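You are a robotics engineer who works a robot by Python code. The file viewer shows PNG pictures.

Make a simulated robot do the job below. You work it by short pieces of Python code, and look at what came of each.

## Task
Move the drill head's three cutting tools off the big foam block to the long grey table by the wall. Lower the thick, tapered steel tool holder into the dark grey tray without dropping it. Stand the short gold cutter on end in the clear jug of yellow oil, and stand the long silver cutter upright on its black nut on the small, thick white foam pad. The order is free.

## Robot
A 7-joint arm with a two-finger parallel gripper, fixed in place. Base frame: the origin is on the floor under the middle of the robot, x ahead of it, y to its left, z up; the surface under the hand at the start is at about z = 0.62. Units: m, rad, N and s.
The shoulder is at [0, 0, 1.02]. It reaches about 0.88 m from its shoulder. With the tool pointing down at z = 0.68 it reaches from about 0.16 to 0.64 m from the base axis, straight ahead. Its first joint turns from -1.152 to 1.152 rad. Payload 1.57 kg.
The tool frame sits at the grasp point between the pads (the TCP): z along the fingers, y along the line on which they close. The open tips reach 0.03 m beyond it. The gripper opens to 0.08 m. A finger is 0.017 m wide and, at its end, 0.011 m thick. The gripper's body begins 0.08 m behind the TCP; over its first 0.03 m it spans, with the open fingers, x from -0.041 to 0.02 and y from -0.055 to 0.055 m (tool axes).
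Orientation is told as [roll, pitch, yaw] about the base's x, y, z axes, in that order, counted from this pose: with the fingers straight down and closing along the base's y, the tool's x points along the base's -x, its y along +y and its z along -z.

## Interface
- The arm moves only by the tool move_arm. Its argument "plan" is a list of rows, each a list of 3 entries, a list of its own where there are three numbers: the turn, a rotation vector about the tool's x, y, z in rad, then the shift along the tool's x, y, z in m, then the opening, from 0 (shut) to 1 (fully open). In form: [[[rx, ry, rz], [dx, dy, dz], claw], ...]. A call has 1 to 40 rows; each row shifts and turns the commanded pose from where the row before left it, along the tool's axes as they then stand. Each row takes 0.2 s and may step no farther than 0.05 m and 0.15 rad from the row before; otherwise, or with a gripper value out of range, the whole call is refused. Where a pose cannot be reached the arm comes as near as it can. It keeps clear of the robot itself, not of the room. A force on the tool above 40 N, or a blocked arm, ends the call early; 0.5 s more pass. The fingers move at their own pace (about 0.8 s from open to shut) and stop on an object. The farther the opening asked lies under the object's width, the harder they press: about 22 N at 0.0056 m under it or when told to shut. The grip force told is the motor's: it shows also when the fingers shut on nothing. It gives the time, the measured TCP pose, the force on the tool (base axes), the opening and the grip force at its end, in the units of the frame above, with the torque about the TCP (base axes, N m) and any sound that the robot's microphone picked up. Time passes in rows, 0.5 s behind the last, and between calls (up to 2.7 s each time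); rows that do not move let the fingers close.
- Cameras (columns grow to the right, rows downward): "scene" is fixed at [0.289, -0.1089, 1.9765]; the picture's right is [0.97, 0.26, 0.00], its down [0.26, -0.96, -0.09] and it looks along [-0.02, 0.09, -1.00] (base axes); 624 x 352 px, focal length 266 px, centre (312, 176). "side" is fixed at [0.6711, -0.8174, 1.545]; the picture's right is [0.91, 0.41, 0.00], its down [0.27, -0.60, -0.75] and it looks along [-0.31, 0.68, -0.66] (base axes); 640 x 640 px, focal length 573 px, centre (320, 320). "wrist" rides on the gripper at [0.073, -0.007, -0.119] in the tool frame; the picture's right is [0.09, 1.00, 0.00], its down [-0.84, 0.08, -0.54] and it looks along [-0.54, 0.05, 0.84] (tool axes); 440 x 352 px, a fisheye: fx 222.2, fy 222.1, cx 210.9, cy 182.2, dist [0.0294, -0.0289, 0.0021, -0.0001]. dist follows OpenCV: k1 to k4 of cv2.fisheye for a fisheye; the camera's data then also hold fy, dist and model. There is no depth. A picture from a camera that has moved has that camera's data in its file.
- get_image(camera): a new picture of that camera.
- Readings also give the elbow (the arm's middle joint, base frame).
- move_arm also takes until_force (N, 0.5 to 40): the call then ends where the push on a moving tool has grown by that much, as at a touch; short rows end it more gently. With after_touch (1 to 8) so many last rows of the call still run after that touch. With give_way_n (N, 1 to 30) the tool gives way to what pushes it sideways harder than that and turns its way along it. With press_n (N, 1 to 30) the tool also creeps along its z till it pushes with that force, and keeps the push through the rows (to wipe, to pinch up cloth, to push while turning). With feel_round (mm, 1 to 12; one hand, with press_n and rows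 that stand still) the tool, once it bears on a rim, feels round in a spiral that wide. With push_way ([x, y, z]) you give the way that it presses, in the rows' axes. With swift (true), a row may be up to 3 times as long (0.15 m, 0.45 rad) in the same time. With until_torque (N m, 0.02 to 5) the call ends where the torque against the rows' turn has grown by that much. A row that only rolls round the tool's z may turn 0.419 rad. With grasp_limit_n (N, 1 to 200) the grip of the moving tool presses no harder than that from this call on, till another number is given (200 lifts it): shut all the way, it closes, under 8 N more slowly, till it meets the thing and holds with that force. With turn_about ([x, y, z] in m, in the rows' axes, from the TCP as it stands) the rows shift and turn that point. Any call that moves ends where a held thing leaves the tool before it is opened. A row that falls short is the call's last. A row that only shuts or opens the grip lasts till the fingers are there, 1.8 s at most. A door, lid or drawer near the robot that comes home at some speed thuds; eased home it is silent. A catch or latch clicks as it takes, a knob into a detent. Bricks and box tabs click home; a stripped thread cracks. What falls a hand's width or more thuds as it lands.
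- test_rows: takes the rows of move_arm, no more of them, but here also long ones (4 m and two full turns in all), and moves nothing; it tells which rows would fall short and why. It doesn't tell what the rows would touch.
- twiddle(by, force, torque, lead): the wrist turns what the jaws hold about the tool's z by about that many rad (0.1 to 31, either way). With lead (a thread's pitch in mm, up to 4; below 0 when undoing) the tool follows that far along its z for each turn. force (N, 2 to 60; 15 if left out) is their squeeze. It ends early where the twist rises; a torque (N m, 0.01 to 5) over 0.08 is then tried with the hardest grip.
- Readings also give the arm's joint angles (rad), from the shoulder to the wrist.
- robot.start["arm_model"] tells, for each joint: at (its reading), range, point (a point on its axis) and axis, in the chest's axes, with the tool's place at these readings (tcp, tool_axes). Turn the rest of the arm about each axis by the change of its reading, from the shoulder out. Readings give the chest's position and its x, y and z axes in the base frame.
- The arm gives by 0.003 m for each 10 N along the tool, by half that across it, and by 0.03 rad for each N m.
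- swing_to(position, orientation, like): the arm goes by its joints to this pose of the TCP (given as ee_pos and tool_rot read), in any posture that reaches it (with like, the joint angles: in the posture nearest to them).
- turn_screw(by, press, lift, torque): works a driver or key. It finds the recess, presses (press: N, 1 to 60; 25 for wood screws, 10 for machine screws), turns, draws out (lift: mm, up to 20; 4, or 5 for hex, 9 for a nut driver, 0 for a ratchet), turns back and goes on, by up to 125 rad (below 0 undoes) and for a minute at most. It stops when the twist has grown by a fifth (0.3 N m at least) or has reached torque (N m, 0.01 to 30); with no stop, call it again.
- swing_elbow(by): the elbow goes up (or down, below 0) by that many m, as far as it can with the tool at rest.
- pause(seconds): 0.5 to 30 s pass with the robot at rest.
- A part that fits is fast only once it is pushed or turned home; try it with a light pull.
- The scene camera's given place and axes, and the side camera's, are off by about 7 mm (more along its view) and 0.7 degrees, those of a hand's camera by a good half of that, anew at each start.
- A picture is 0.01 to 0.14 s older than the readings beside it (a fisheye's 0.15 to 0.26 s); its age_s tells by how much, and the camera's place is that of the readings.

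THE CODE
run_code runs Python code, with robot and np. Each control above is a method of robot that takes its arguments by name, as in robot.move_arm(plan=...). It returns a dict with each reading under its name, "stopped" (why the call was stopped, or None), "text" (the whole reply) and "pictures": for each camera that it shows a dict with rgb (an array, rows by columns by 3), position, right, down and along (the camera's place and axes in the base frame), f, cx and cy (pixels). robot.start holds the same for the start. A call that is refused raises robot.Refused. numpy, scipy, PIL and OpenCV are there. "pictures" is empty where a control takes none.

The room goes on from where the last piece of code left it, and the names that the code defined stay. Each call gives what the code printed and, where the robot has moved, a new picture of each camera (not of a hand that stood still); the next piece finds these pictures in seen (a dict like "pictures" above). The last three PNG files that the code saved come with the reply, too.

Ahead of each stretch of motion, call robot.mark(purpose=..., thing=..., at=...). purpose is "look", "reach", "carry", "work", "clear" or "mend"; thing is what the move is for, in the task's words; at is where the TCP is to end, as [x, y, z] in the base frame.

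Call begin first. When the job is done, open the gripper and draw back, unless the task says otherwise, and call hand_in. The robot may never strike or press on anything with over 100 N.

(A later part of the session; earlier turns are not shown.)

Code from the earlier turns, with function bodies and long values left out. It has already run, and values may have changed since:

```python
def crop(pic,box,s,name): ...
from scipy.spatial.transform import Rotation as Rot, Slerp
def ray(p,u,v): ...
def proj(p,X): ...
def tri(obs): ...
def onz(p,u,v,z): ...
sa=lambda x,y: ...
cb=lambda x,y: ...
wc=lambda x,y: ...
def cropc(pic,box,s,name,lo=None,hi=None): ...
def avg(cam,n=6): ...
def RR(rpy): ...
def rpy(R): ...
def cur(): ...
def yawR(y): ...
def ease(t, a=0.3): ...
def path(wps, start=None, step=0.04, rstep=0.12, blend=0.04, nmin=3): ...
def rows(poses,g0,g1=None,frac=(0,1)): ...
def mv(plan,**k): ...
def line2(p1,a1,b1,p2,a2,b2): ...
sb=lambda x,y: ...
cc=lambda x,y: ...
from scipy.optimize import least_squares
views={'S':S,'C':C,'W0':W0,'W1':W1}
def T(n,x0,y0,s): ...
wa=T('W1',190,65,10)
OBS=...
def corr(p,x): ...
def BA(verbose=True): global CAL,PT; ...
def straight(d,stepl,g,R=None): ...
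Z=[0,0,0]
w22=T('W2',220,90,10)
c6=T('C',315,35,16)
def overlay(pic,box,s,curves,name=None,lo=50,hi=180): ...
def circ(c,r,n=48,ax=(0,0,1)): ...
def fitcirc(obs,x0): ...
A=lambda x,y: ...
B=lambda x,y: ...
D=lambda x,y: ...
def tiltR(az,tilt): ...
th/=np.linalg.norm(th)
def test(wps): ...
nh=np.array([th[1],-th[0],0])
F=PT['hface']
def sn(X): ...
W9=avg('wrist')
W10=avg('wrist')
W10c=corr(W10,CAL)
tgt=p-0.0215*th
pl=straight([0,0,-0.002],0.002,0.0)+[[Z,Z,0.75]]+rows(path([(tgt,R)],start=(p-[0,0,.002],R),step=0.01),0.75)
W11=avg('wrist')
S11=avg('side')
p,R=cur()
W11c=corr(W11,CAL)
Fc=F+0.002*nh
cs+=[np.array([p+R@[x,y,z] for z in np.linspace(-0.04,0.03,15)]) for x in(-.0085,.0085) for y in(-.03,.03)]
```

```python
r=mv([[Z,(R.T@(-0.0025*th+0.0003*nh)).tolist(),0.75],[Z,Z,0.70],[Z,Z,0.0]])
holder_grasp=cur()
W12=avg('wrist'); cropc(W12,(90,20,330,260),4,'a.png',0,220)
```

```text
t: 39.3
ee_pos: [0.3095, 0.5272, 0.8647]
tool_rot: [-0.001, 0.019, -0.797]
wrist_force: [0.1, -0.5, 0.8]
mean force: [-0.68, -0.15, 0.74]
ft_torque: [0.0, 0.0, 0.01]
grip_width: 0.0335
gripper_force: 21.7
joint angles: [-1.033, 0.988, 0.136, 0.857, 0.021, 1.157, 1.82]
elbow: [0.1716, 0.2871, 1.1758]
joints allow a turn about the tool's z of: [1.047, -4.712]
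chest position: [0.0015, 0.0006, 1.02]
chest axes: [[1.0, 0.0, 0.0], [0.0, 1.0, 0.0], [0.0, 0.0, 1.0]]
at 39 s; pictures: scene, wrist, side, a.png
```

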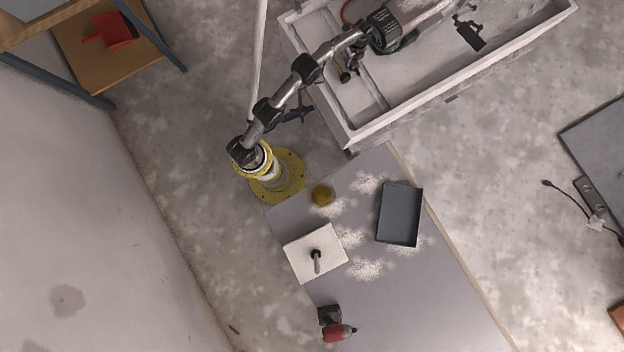

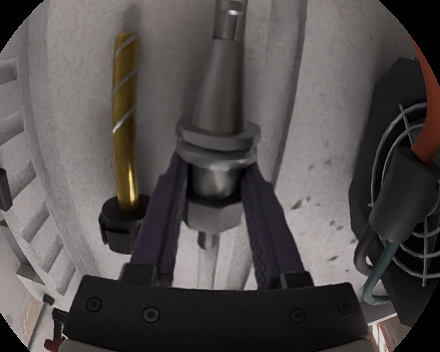

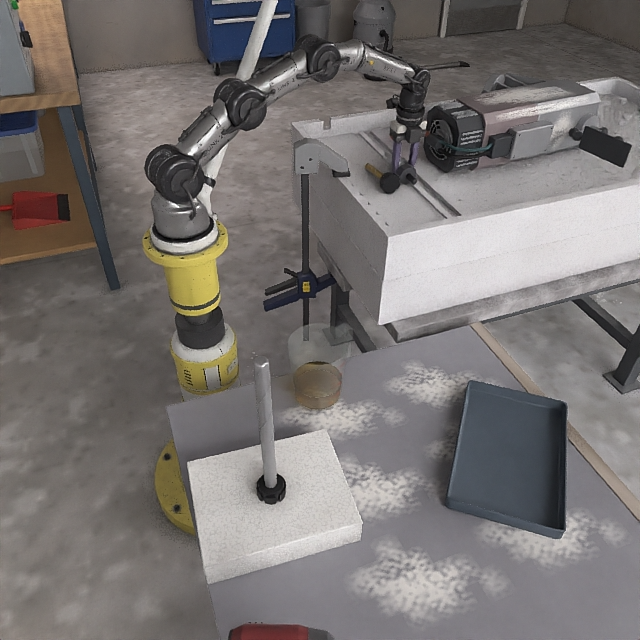

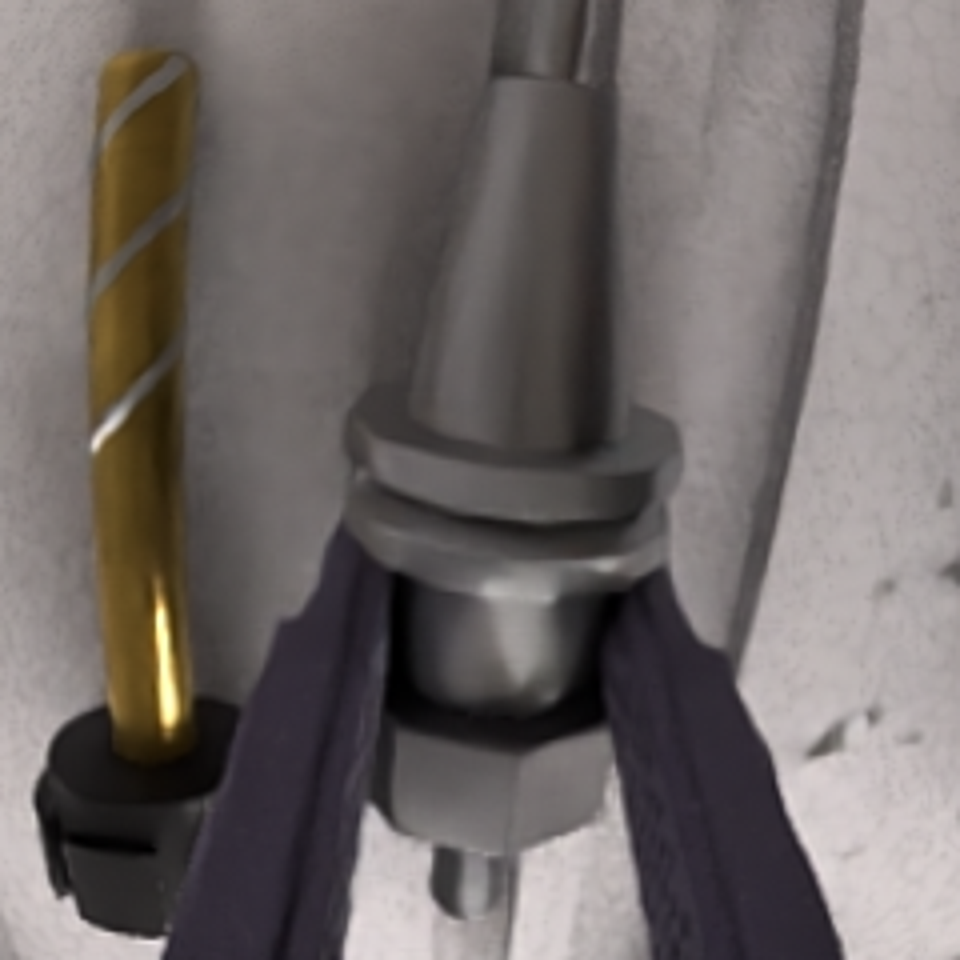

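```python
views['W12']=W12; views['W11']=W11; views['W10']=W10; views['W9']=W9
p,R=cur()
robot.mark(purpose='carry',thing='thick tapered steel tool holder',at=[0.70,-0.06,0.66])
r=mv(rows(path([(p+[0,0,0.045],R)],step=0.014),0))
W13=avg('wrist'); S13=avg('side'); views['W13']=W13
cropc(W13,(90,20,330,260),4,'a.png',0,220); cropc(S13,(345,105,445,205),10,'b.png',0,220)
```

```text
t: 40.8
ee_pos: [0.3087, 0.5285, 0.9098]
tool_rot: [-0.001, 0.017, -0.796]
wrist_force: [-0.3, -0.2, -7.2]
ft_torque: [-0.06, -0.07, 0.0]
grip_width: 0.0335
gripper_force: 21.2
joint angles: [-1.035, 0.96, 0.094, 0.826, 0.019, 1.258, 1.824]
elbow: [0.1694, 0.2804, 1.1899]
joints allow a turn about the tool's z of: [1.047, -4.712]
chest position: [0.0015, 0.0007, 1.02]
chest axes: [[1.0, 0.0, 0.0], [0.0, 1.0, -0.0001], [0.0, 0.0001, 1.0]]
at 41 s; pictures: scene, wrist, side, a.png, b.png
```

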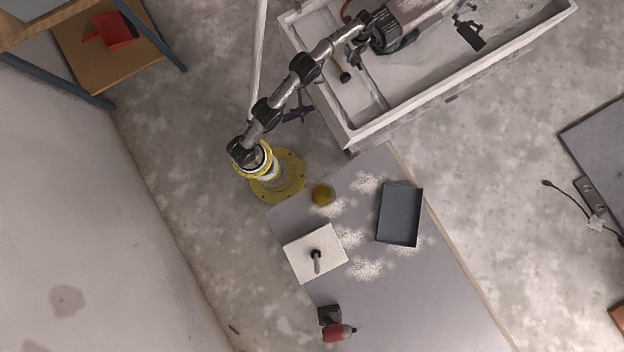

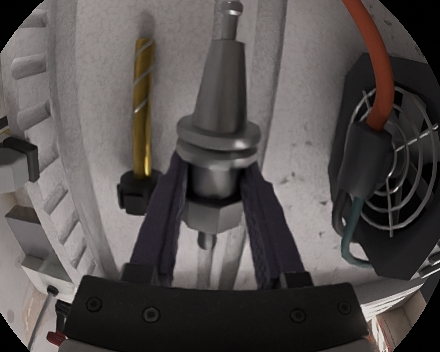

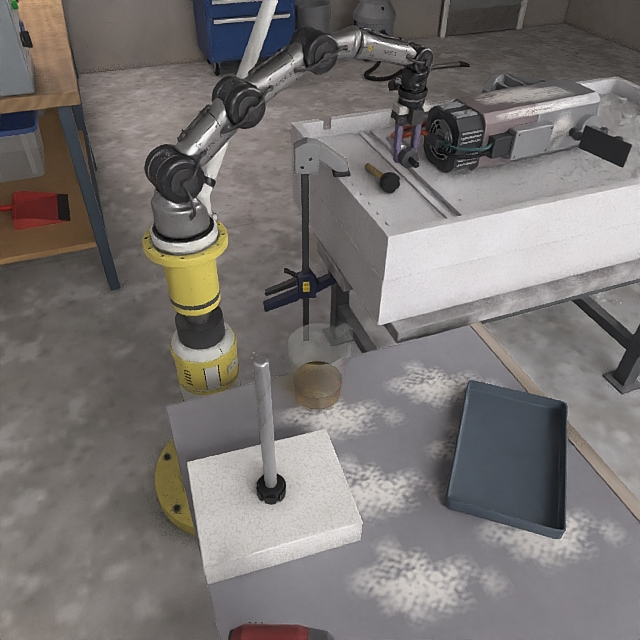

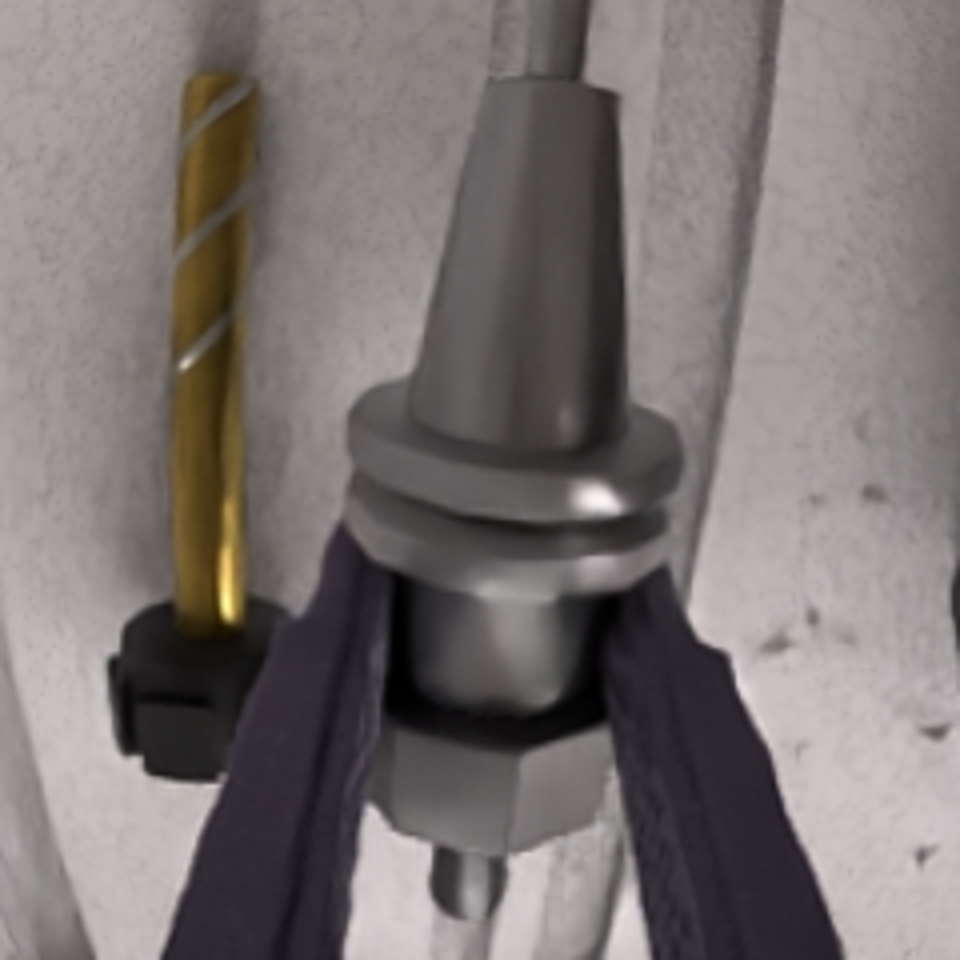

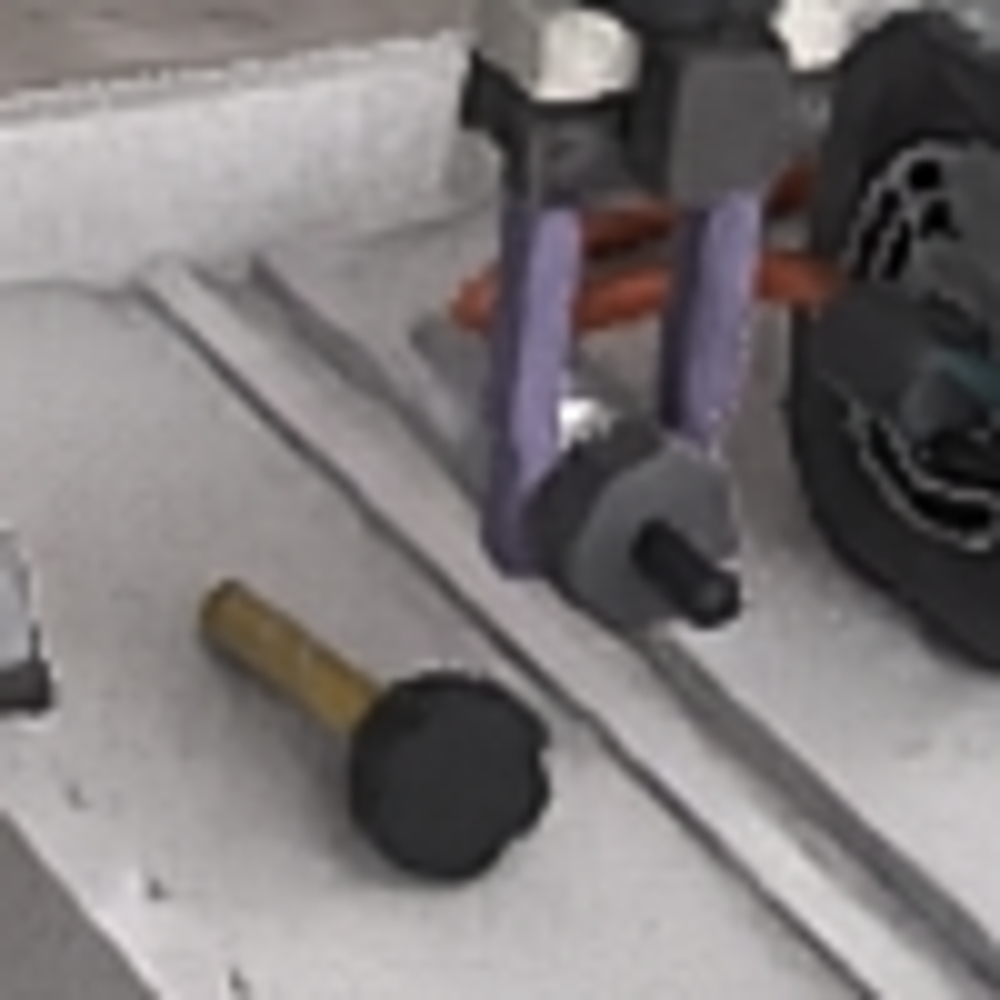

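```python
p,R=cur()
def rollR(az,rho):
    t=np.array([np.cos(np.radians(az)),np.sin(np.radians(az)),0])
    return Rot.from_rotvec(-t*np.radians(rho)).as_matrix()@tiltR(az,1.0)
Rp=rollR(95.8,15); print(Rp[:,2])
q=np.array([0.691,-0.07,0.648])-0.013*Rp[:,2]; print(q)
ps=path([((0.335,0.495,0.962),R),((0.54,0.21,0.955),rollR(115,4)),((0.65,0.0,0.85),rollR(100,12)),(q+[0,0,.09],Rp),(q+[0,0,.025],Rp)],step=0.036,blend=0.04)
pl=rows(ps,0); t=robot.test_rows(plan=pl+straight([0,0,-.035],.035,0,Rp))['text']; print(len(pl),t)
if 'every row' in t:
    robot.mark(purpose='carry',thing='thick tapered steel tool holder',at=q.tolist())
    r=mv(pl)
    W14=avg('wrist'); S14=avg('side'); views['W14']=W14
    cropc(W14,(0,0,440,352),3,'a.png',0,200); cropc(S14,(430,340,590,550),5,'b.png',0,200)
```

```text
[ 0.2557  0.0435 -0.9658]
[ 0.6877 -0.0706  0.6606]
35 every row is in reach
t: 48.0
ee_pos: [0.6891, -0.0692, 0.6828]
tool_rot: [0.259, 0.019, -1.467]
wrist_force: [-0.2, 0.8, -7.2]
ft_torque: [-0.01, -0.01, 0.0]
grip_width: 0.0335
gripper_force: 22.3
joint angles: [0.126, 1.482, 0.096, 0.48, 0.103, 0.841, 1.285]
elbow: [0.3652, -0.0452, 1.0102]
joints allow a turn about the tool's z of: [1.745, -4.189]
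chest position: [0.0016, 0.0006, 1.02]
chest axes: [[1.0, 0.0, -0.0001], [0.0, 1.0, 0.0], [0.0001, 0.0, 1.0]]
at 48 s; pictures: scene, wrist, side, a.png, b.png
```

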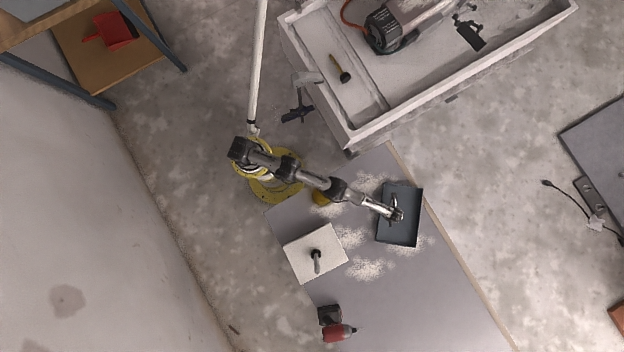

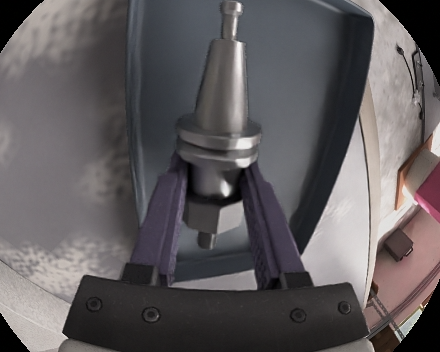

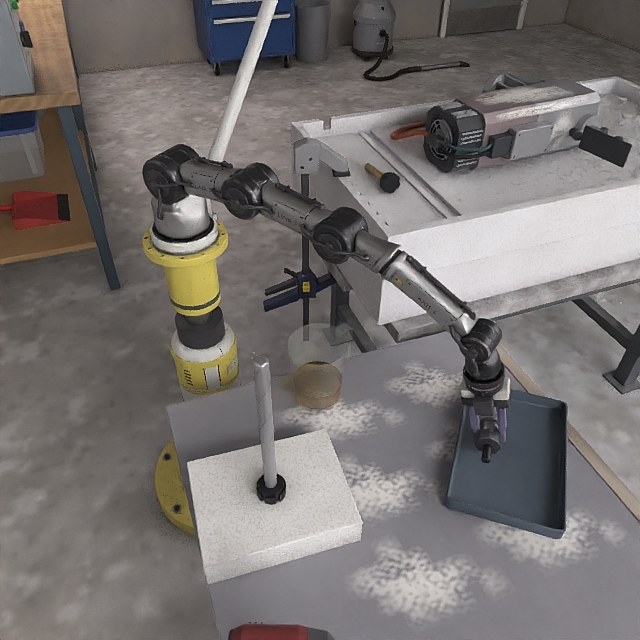

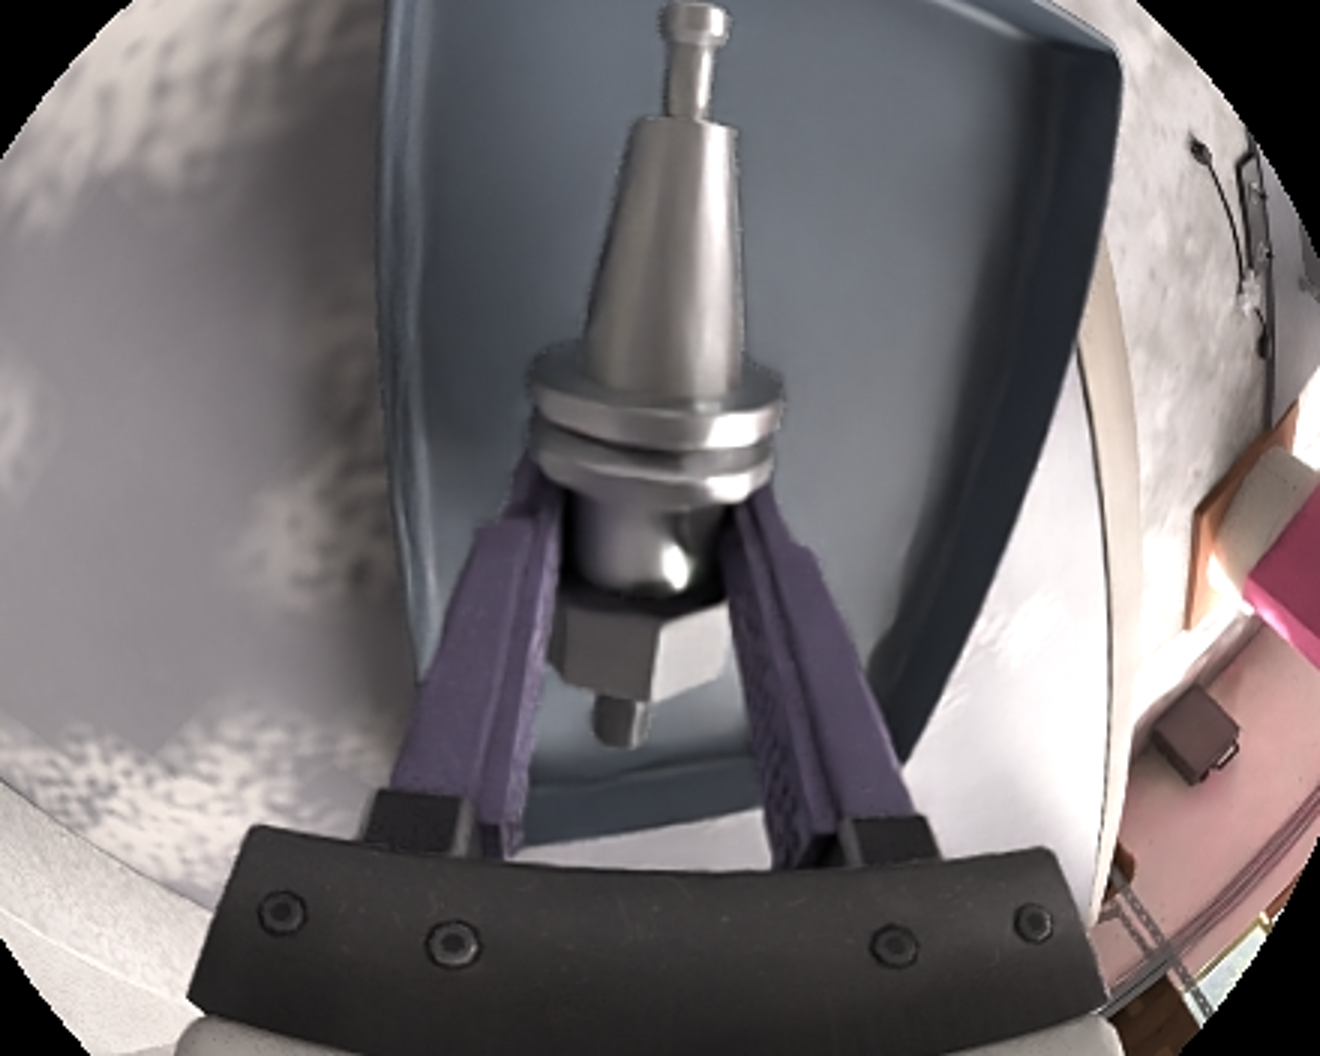

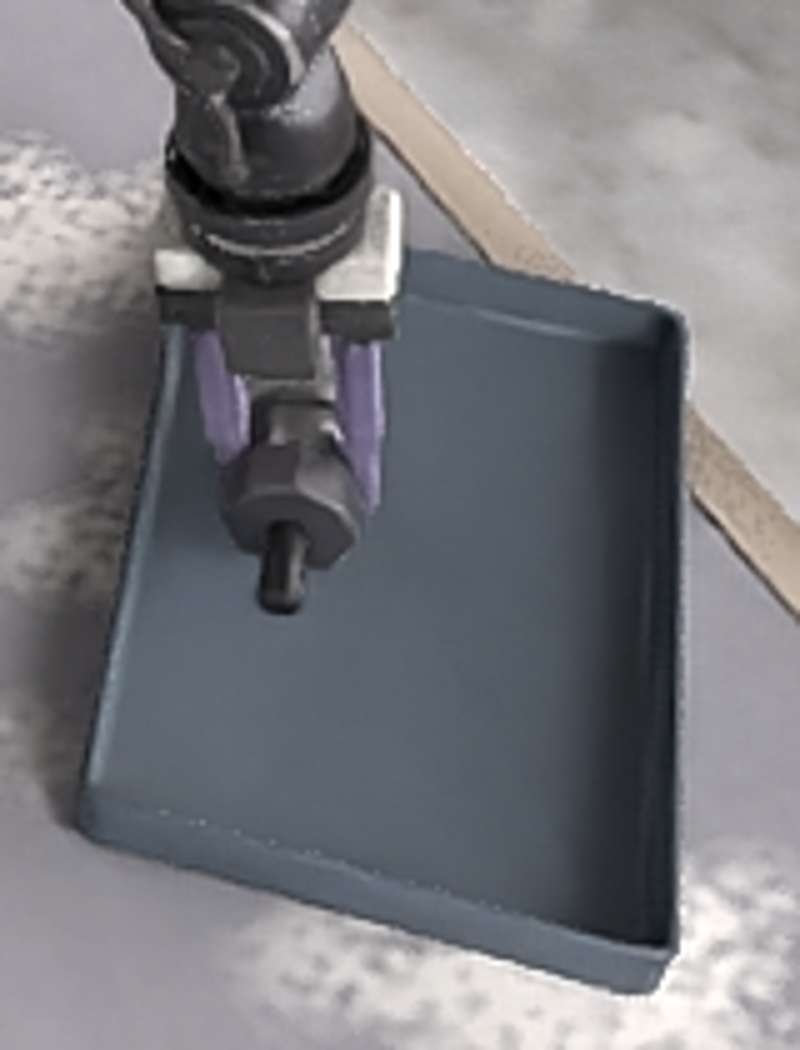

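```python
r=mv(straight([0,0,-0.012],0.004,0)+straight([0,0,-0.02],0.0015,0),until_force=5.0)
W15=avg('wrist'); S15=avg('side')
cropc(W15,(100,0,340,280),4,'a.png',0,200); cropc(S15,(445,400,535,490),10,'b.png',0,160)
```

```text
t: 51.0
ee_pos: [0.6894, -0.0702, 0.6629]
tool_rot: [0.259, 0.021, -1.467]
wrist_force: [-1.0, -0.2, -4.8]
ft_torque: [-0.01, 0.02, 0.0]
grip_width: 0.0335
gripper_force: 21.9
joint angles: [0.126, 1.559, 0.066, 0.422, 0.103, 0.85, 1.283]
elbow: [0.3657, -0.0461, 0.9838]
joints allow a turn about the tool's z of: [1.571, -4.189]
chest position: [0.0016, 0.0006, 1.02]
chest axes: [[1.0, 0.0, -0.0001], [0.0, 1.0, 0.0], [0.0001, 0.0, 1.0]]
stopped in row 12: the force on the tool changed by as much as was asked; the commanded pose now lies on the row's line, as far along as the tool got
at 51 s; pictures: scene, wrist, side, a.png, b.png
```

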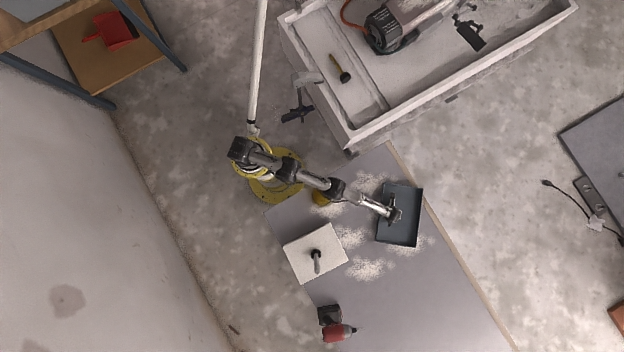

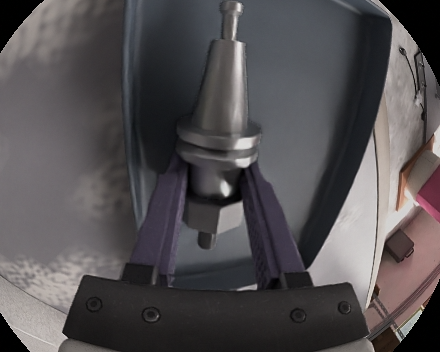

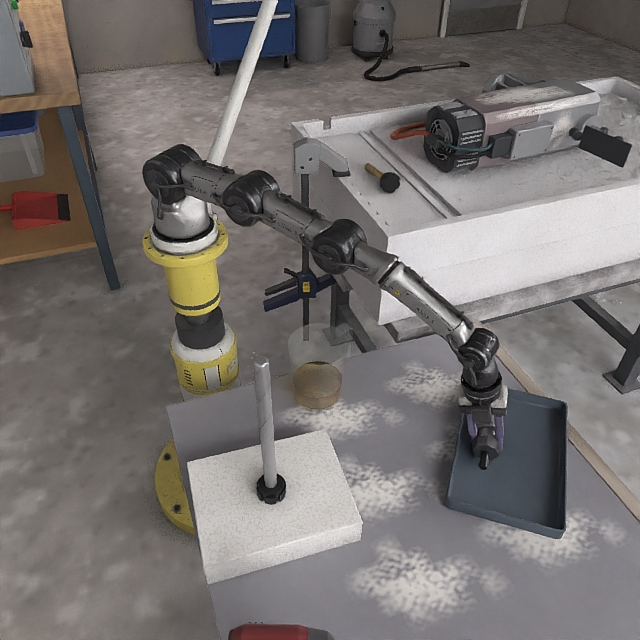

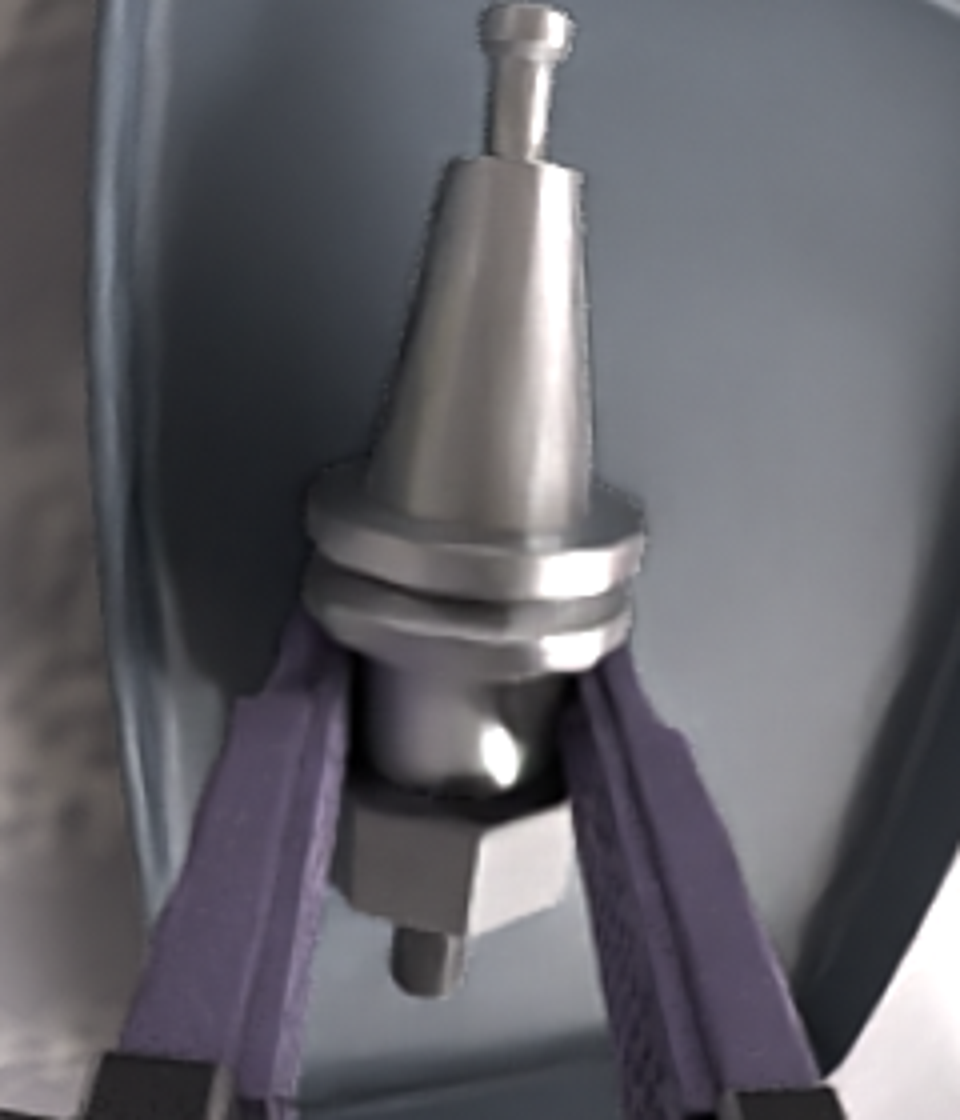

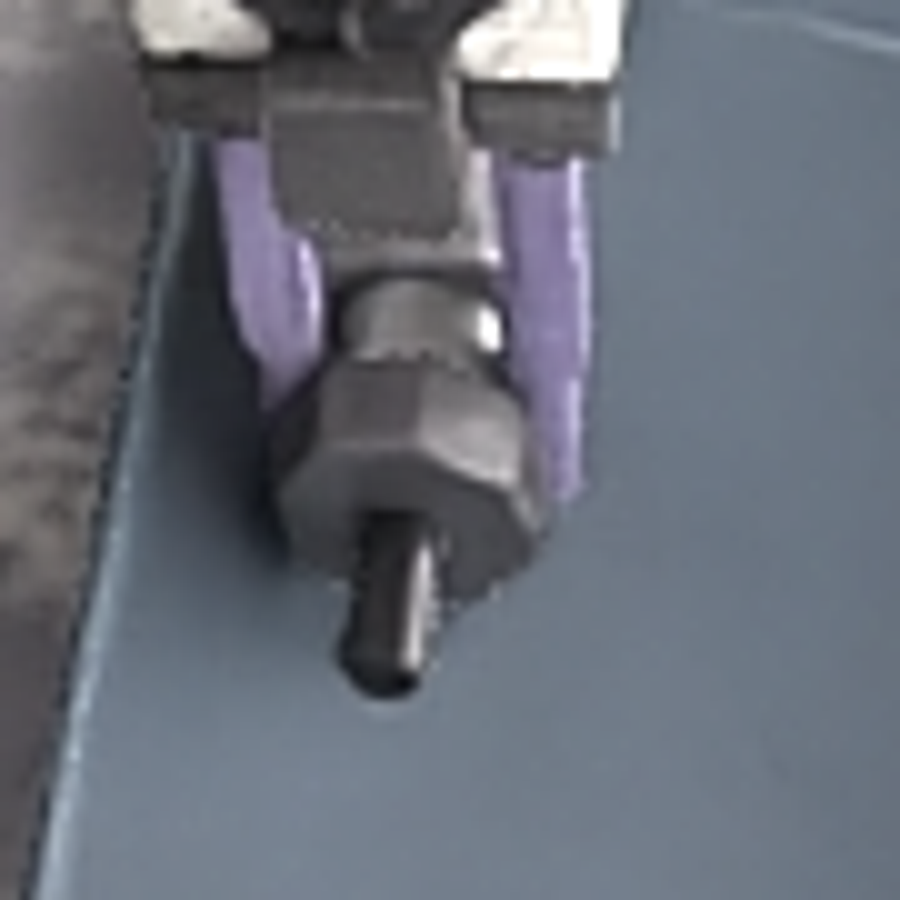

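```python
robot.mark(purpose='clear',thing='thick tapered steel tool holder',at=[0.667,-0.074,0.75])
r=mv(straight([0,0,-0.001],0.002,0)+[[Z,Z,0.42],[Z,Z,0.5],[Z,Z,0.58]])
cropc(W12,(85,20,175,260),5,'a.png',0,160); cropc(W13,(100,25,180,225),6,'b.png',0,160)
S16=avg('side'); cropc(S16,(355,155,410,200),18,'c.png',0,180)
```

```text
t: 52.3
ee_pos: [0.6899, -0.0697, 0.6629]
tool_rot: [0.263, 0.016, -1.464]
wrist_force: [1.1, 1.1, 1.7]
mean force: [0.3, 0.07, 0.49]
ft_torque: [-0.03, -0.03, 0.02]
grip_width: 0.0462
gripper_force: 0.0
joint angles: [0.126, 1.553, 0.072, 0.428, 0.101, 0.84, 1.285]
elbow: [0.3657, -0.0446, 0.9845]
joints allow a turn about the tool's z of: [1.571, -4.189]
chest position: [0.0015, 0.0006, 1.02]
chest axes: [[1.0, 0.0, 0.0], [0.0, 1.0, 0.0], [0.0, 0.0, 1.0]]
at 52 s; pictures: scene, wrist, side, a.png, b.png, c.png
```

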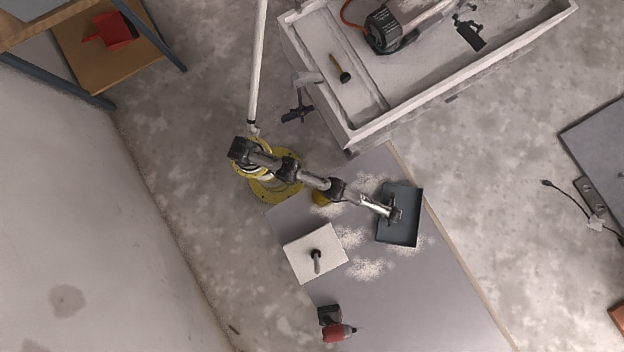

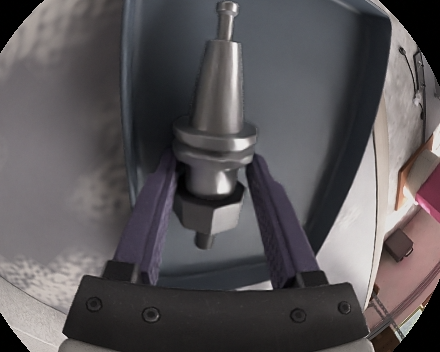

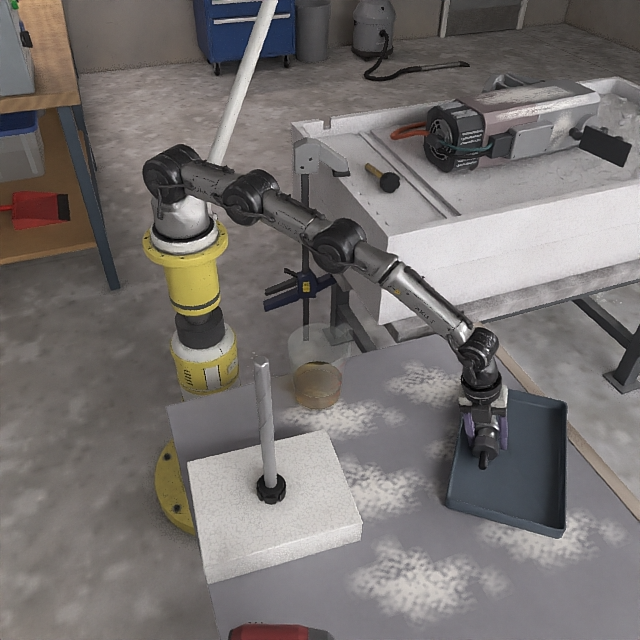

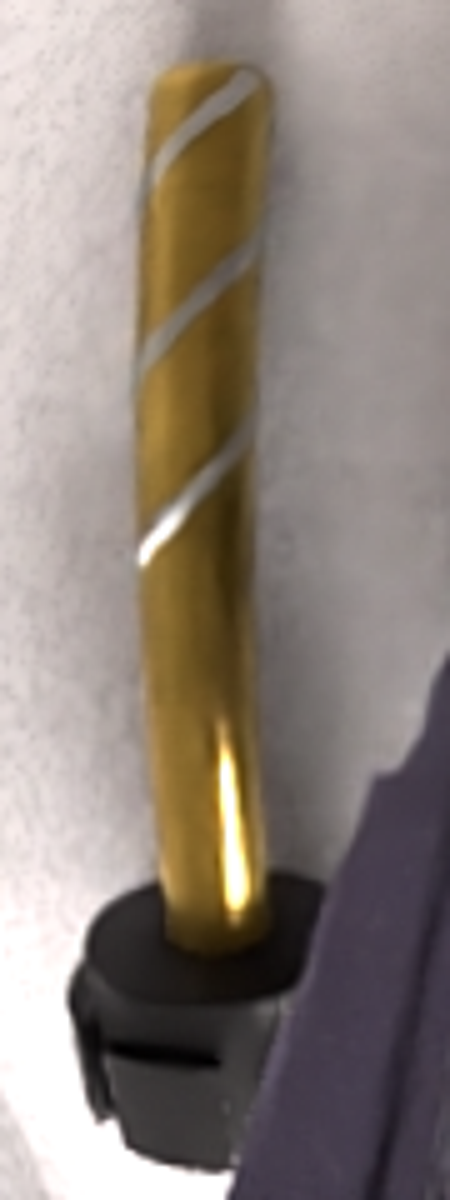

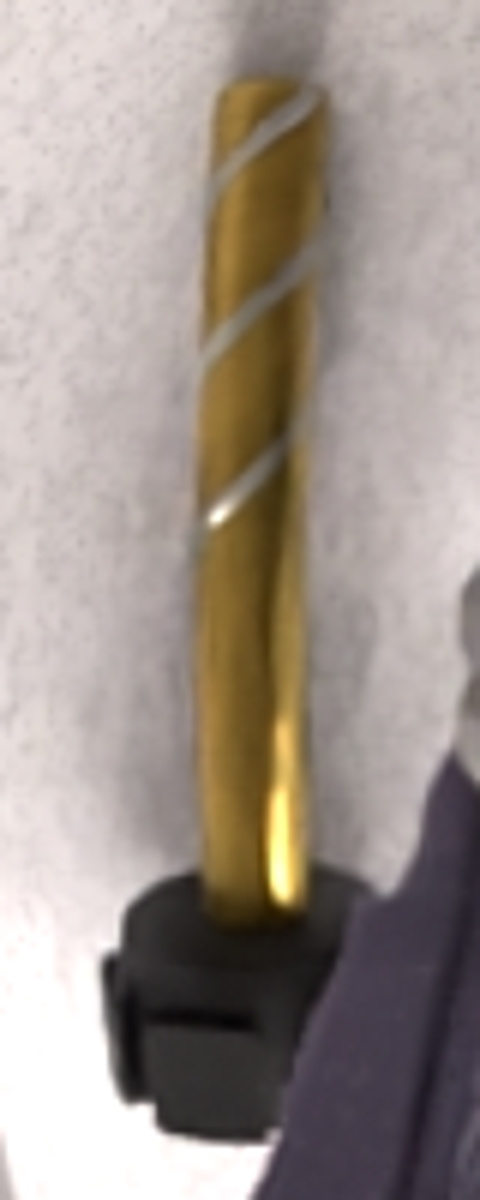

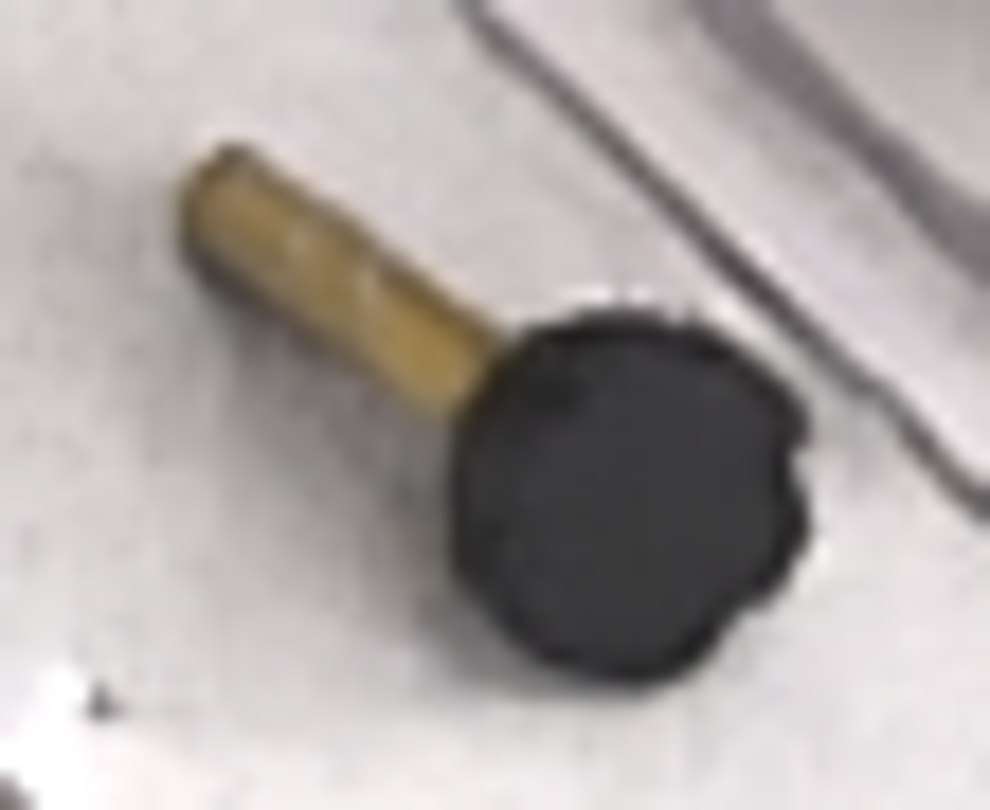

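```python
wA=T('W12',85,20,5); wB=T('W13',100,25,6); sG=T('S',355,155,18); w7=T('W7',90,40,4); w9=T('W9',90,40,4); w10=T('W10',90,40,4)
OBS['gtip']=[wa(1015,375),w22(868,195),sG(212,187),c6(238,315),('W6',167.5,61,1),wA(210,80),wB(271,88),w7(203,205),w9(241,270),w10(153,128)]
OBS['gneck']=[wa(532,542,1.5),w22(298,405,1.5),wA(217,930,1),wB(259,908,1)]
BA(False)
for k in('gtip','gneck','gface','pad2','sbase'): print(k,PT[k])
V={n:corr(p,CAL) for n,p in views.items()}
edges=[wA(145,120),wA(273,120),wA(135,400),wA(257,400),wA(143,650),wA(256,650),wA(160,860),wA(267,860),
 wB(212,130),wB(328,130),wB(196,450),wB(308,450),wB(202,850),wB(311,850),w7(145,290),w7(226,290),w7(118,450),w7(205,450),
 w10(107,200),w10(198,200),w10(110,450),w10(196,450),sG(330,205),sG(270,295),sG(490,325),sG(430,405),
 w22(400,322),w22(425,400),w22(750,195),w22(775,268),wa(600,482),wa(620,545),wa(900,372),wa(918,435)]
def f(x):
    a,b,rad=x[:3],x[3:6],x[6]; u=(b-a)/np.linalg.norm(b-a); res=[]
    for n,uu,vv,s in edges:
        o,d=ray(V[n],uu,vv); c=np.cross(d,u); res.append((abs((a-o)@c)/np.linalg.norm(c)-rad)/0.0007)
    res+=list((a-PT['gface'])/0.002)+list((b-PT['gtip'])/0.002)
    return res
o=least_squares(f,np.r_[PT['gface'],PT['gtip'],0.0075]); print(o.x,o.fun.round(1))
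gF,gT=o.x[:3],o.x[3:6]; gu=(gT-gF)/np.linalg.norm(gT-gF); azg=np.degrees(np.arctan2(gu[1],gu[0])); print(np.linalg.norm(gT-gF),azg,np.degrees(np.arcsin(gu[2])))
```

```text
[[-0.0049 -0.0008  0.0053 -0.0009  0.0111 -0.0056]
 [ 0.0015  0.0014 -0.0173 -0.0045  0.0047  0.0038]
 [-0.0004 -0.0032  0.0041 -0.0008 -0.0057  0.0076]]
gtip [0.2049 0.5455 0.8358]
gneck [0.2886 0.4615 0.8542]
gface [0.3055 0.4418 0.8551]
pad2 [ 0.4103 -0.1963  0.6792]
sbase [0.2617 0.3749 0.8558]
[0.3063 0.4428 0.8556 0.2049 0.5453 0.8349 0.0078] [-0.4  2.  -0.4  1.5 -0.4  0.9 -0.1  0.9 -0.   0.8  0.4  0.1  0.9  0.9
  0.4 -0.5  0.4  0.2  0.6 -0.3  1.2 -0.7  0.9 -1.1 -0.3 -2.2  1.5 -2.6
  1.5 -3.3 -1.8  0.3 -1.2 -0.1  0.4  0.5  0.3  0.  -0.1 -0.4]
0.14574915267942368 134.68230112489613 -8.180873456183935
at 52 s; pictures: none, as the robot has not moved
```

```python
tg=np.array([gu[0],gu[1],0]); tg/=np.linalg.norm(tg); ng=np.array([tg[1],-tg[0],0])
Gg=gF+0.094*gu; Rgg=tiltR(azg,6.0); print(Gg)
gg=Gg-((0.8605-Gg[2])/-Rgg[2,2])*Rgg[:,2]; w=gg-0.221*Rgg[:,2]; print(gg,np.degrees(np.arctan2(w[1],w[0])))
p,R=cur()
ps=path([(p-0.09*R[:,2],R),((0.60,0.06,0.93),rollR(108,6)),((0.47,0.29,0.98),rollR(122,0)),(gg-0.11*Rgg[:,2]-0.02*tg,Rgg),(gg-0.04*Rgg[:,2],Rgg)],step=0.044,blend=0.04)
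pl=rows(ps,0.58,0.45,(0.4,0.9)); t=robot.test_rows(plan=pl+[[Z,[0,0,0.043],.45]])['text']; print(len(pl),t)
if 'every row' in t:
    robot.mark(purpose='reach',thing='short gold cutter',at=gg.tolist())
    r=mv(pl)
    W17=avg('wrist'); S17=avg('side'); views['W17']=W17
    cropc(W17,(130,20,310,240),5,'a.png',0,220); cropc(S17,(335,105,435,205),10,'b.png',0,220)
```

```text
[0.2409 0.5089 0.8422]
[0.2422 0.5076 0.8605] 62.241260032223614
31 every row is in reach
t: 58.9
ee_pos: [0.2442, 0.5027, 0.902]
tool_rot: [0.002, 0.107, -0.791]
wrist_force: [-0.3, -0.2, 0.2]
ft_torque: [0.01, -0.01, 0.01]
grip_width: 0.0373
gripper_force: 0.0
joint angles: [-1.077, 0.686, 0.291, 1.121, 0.122, 1.014, 1.805]
elbow: [0.1348, 0.2514, 1.2439]
joints allow a turn about the tool's z of: [1.047, -4.712]
chest position: [0.0015, 0.0006, 1.02]
chest axes: [[1.0, 0.0, 0.0], [0.0, 1.0, 0.0], [0.0, 0.0, 1.0]]
at 59 s; pictures: scene, wrist, side, a.png, b.png
```

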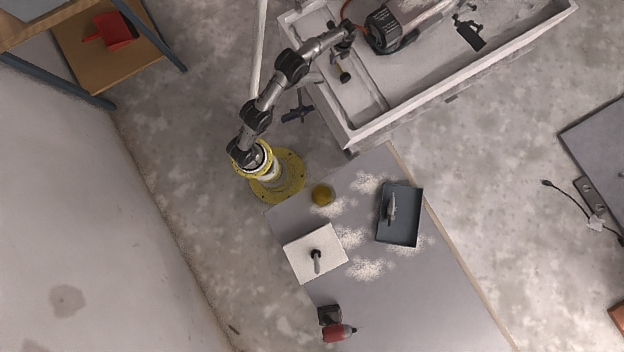

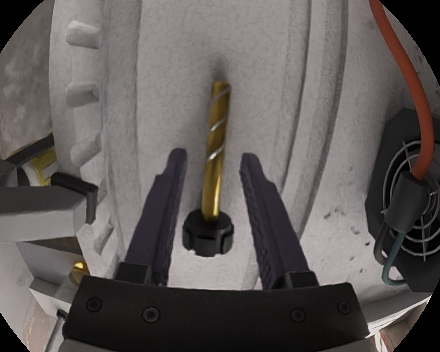

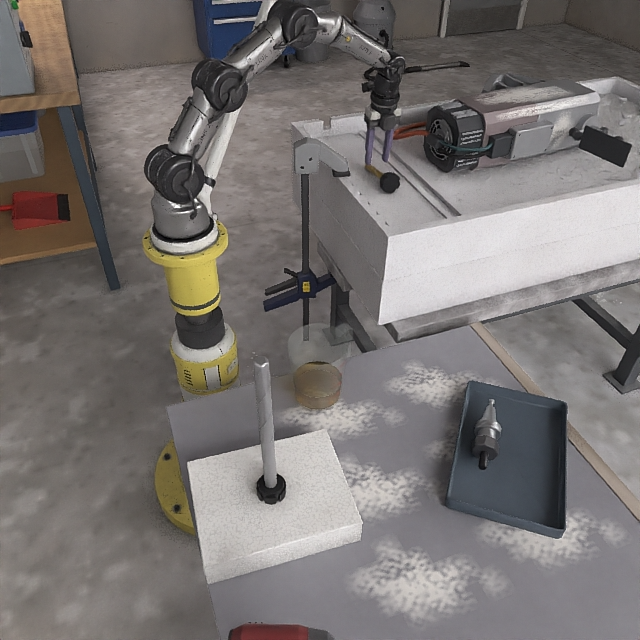

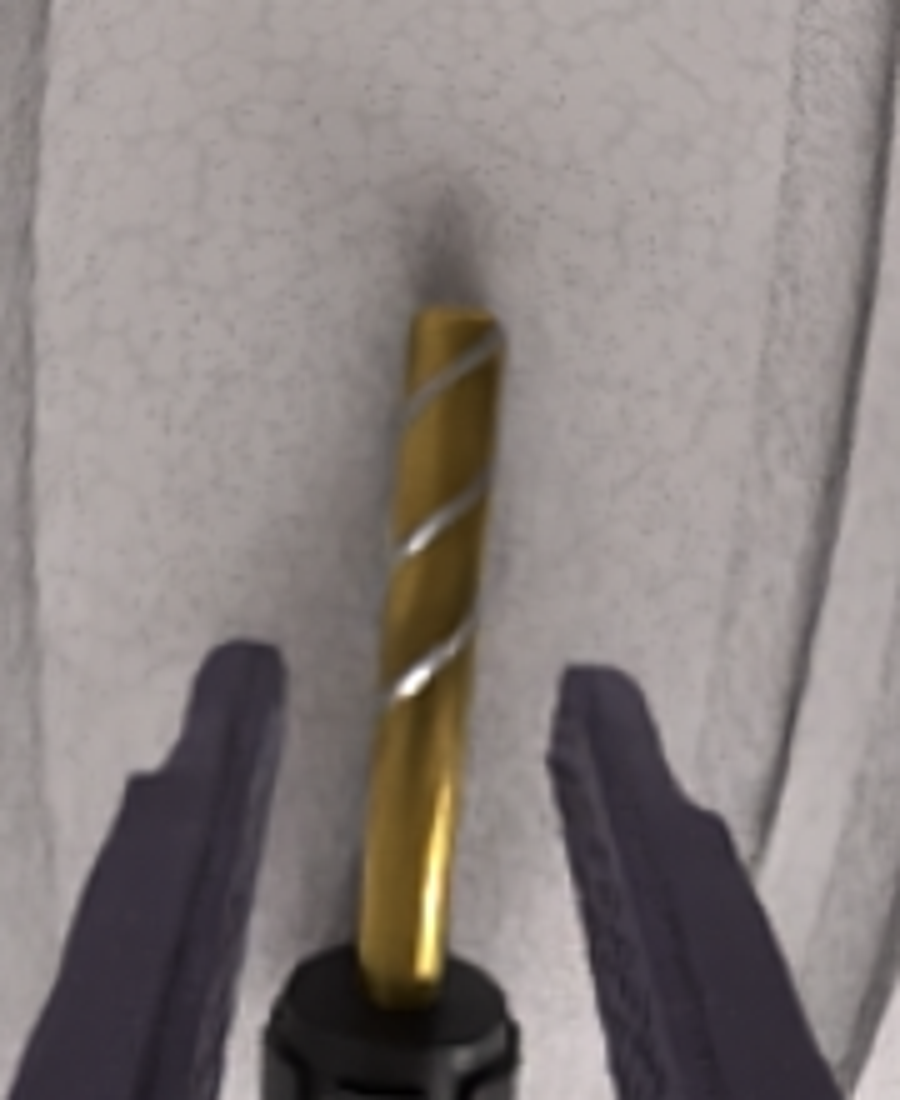

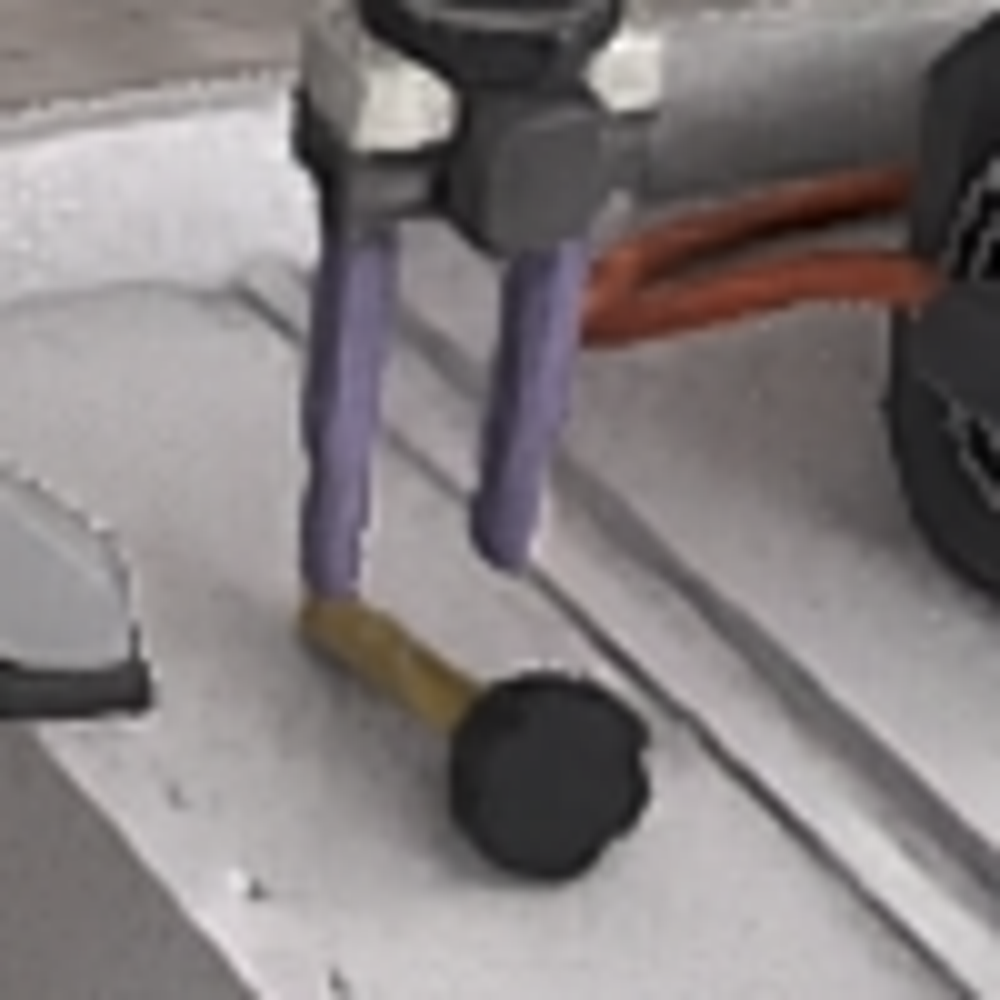

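```python
p,R=cur()
r=mv(rows(path([(gg+[0,0,0.0015],Rgg)],step=0.012),0.45,0.36))
W18=avg('wrist'); S18=avg('side'); views['W18']=W18
cropc(W18,(130,40,310,280),4,'a.png',0,220); cropc(S18,(335,105,435,205),10,'b.png',0,220)
```

```text
t: 60.2
ee_pos: [0.2436, 0.5081, 0.8627]
tool_rot: [0.002, 0.107, -0.791]
wrist_force: [-0.9, 0.1, 0.1]
ft_torque: [0.01, 0.02, 0.02]
grip_width: 0.0304
gripper_force: 0.1
joint angles: [-1.086, 0.74, 0.321, 1.112, 0.127, 0.939, 1.803]
elbow: [0.1383, 0.2651, 1.2203]
joints allow a turn about the tool's z of: [1.047, -4.712]
chest position: [0.0015, 0.0006, 1.02]
chest axes: [[1.0, 0.0, 0.0], [0.0, 1.0, 0.0], [0.0, 0.0, 1.0]]
at 60 s; pictures: scene, wrist, side, a.png, b.png
```

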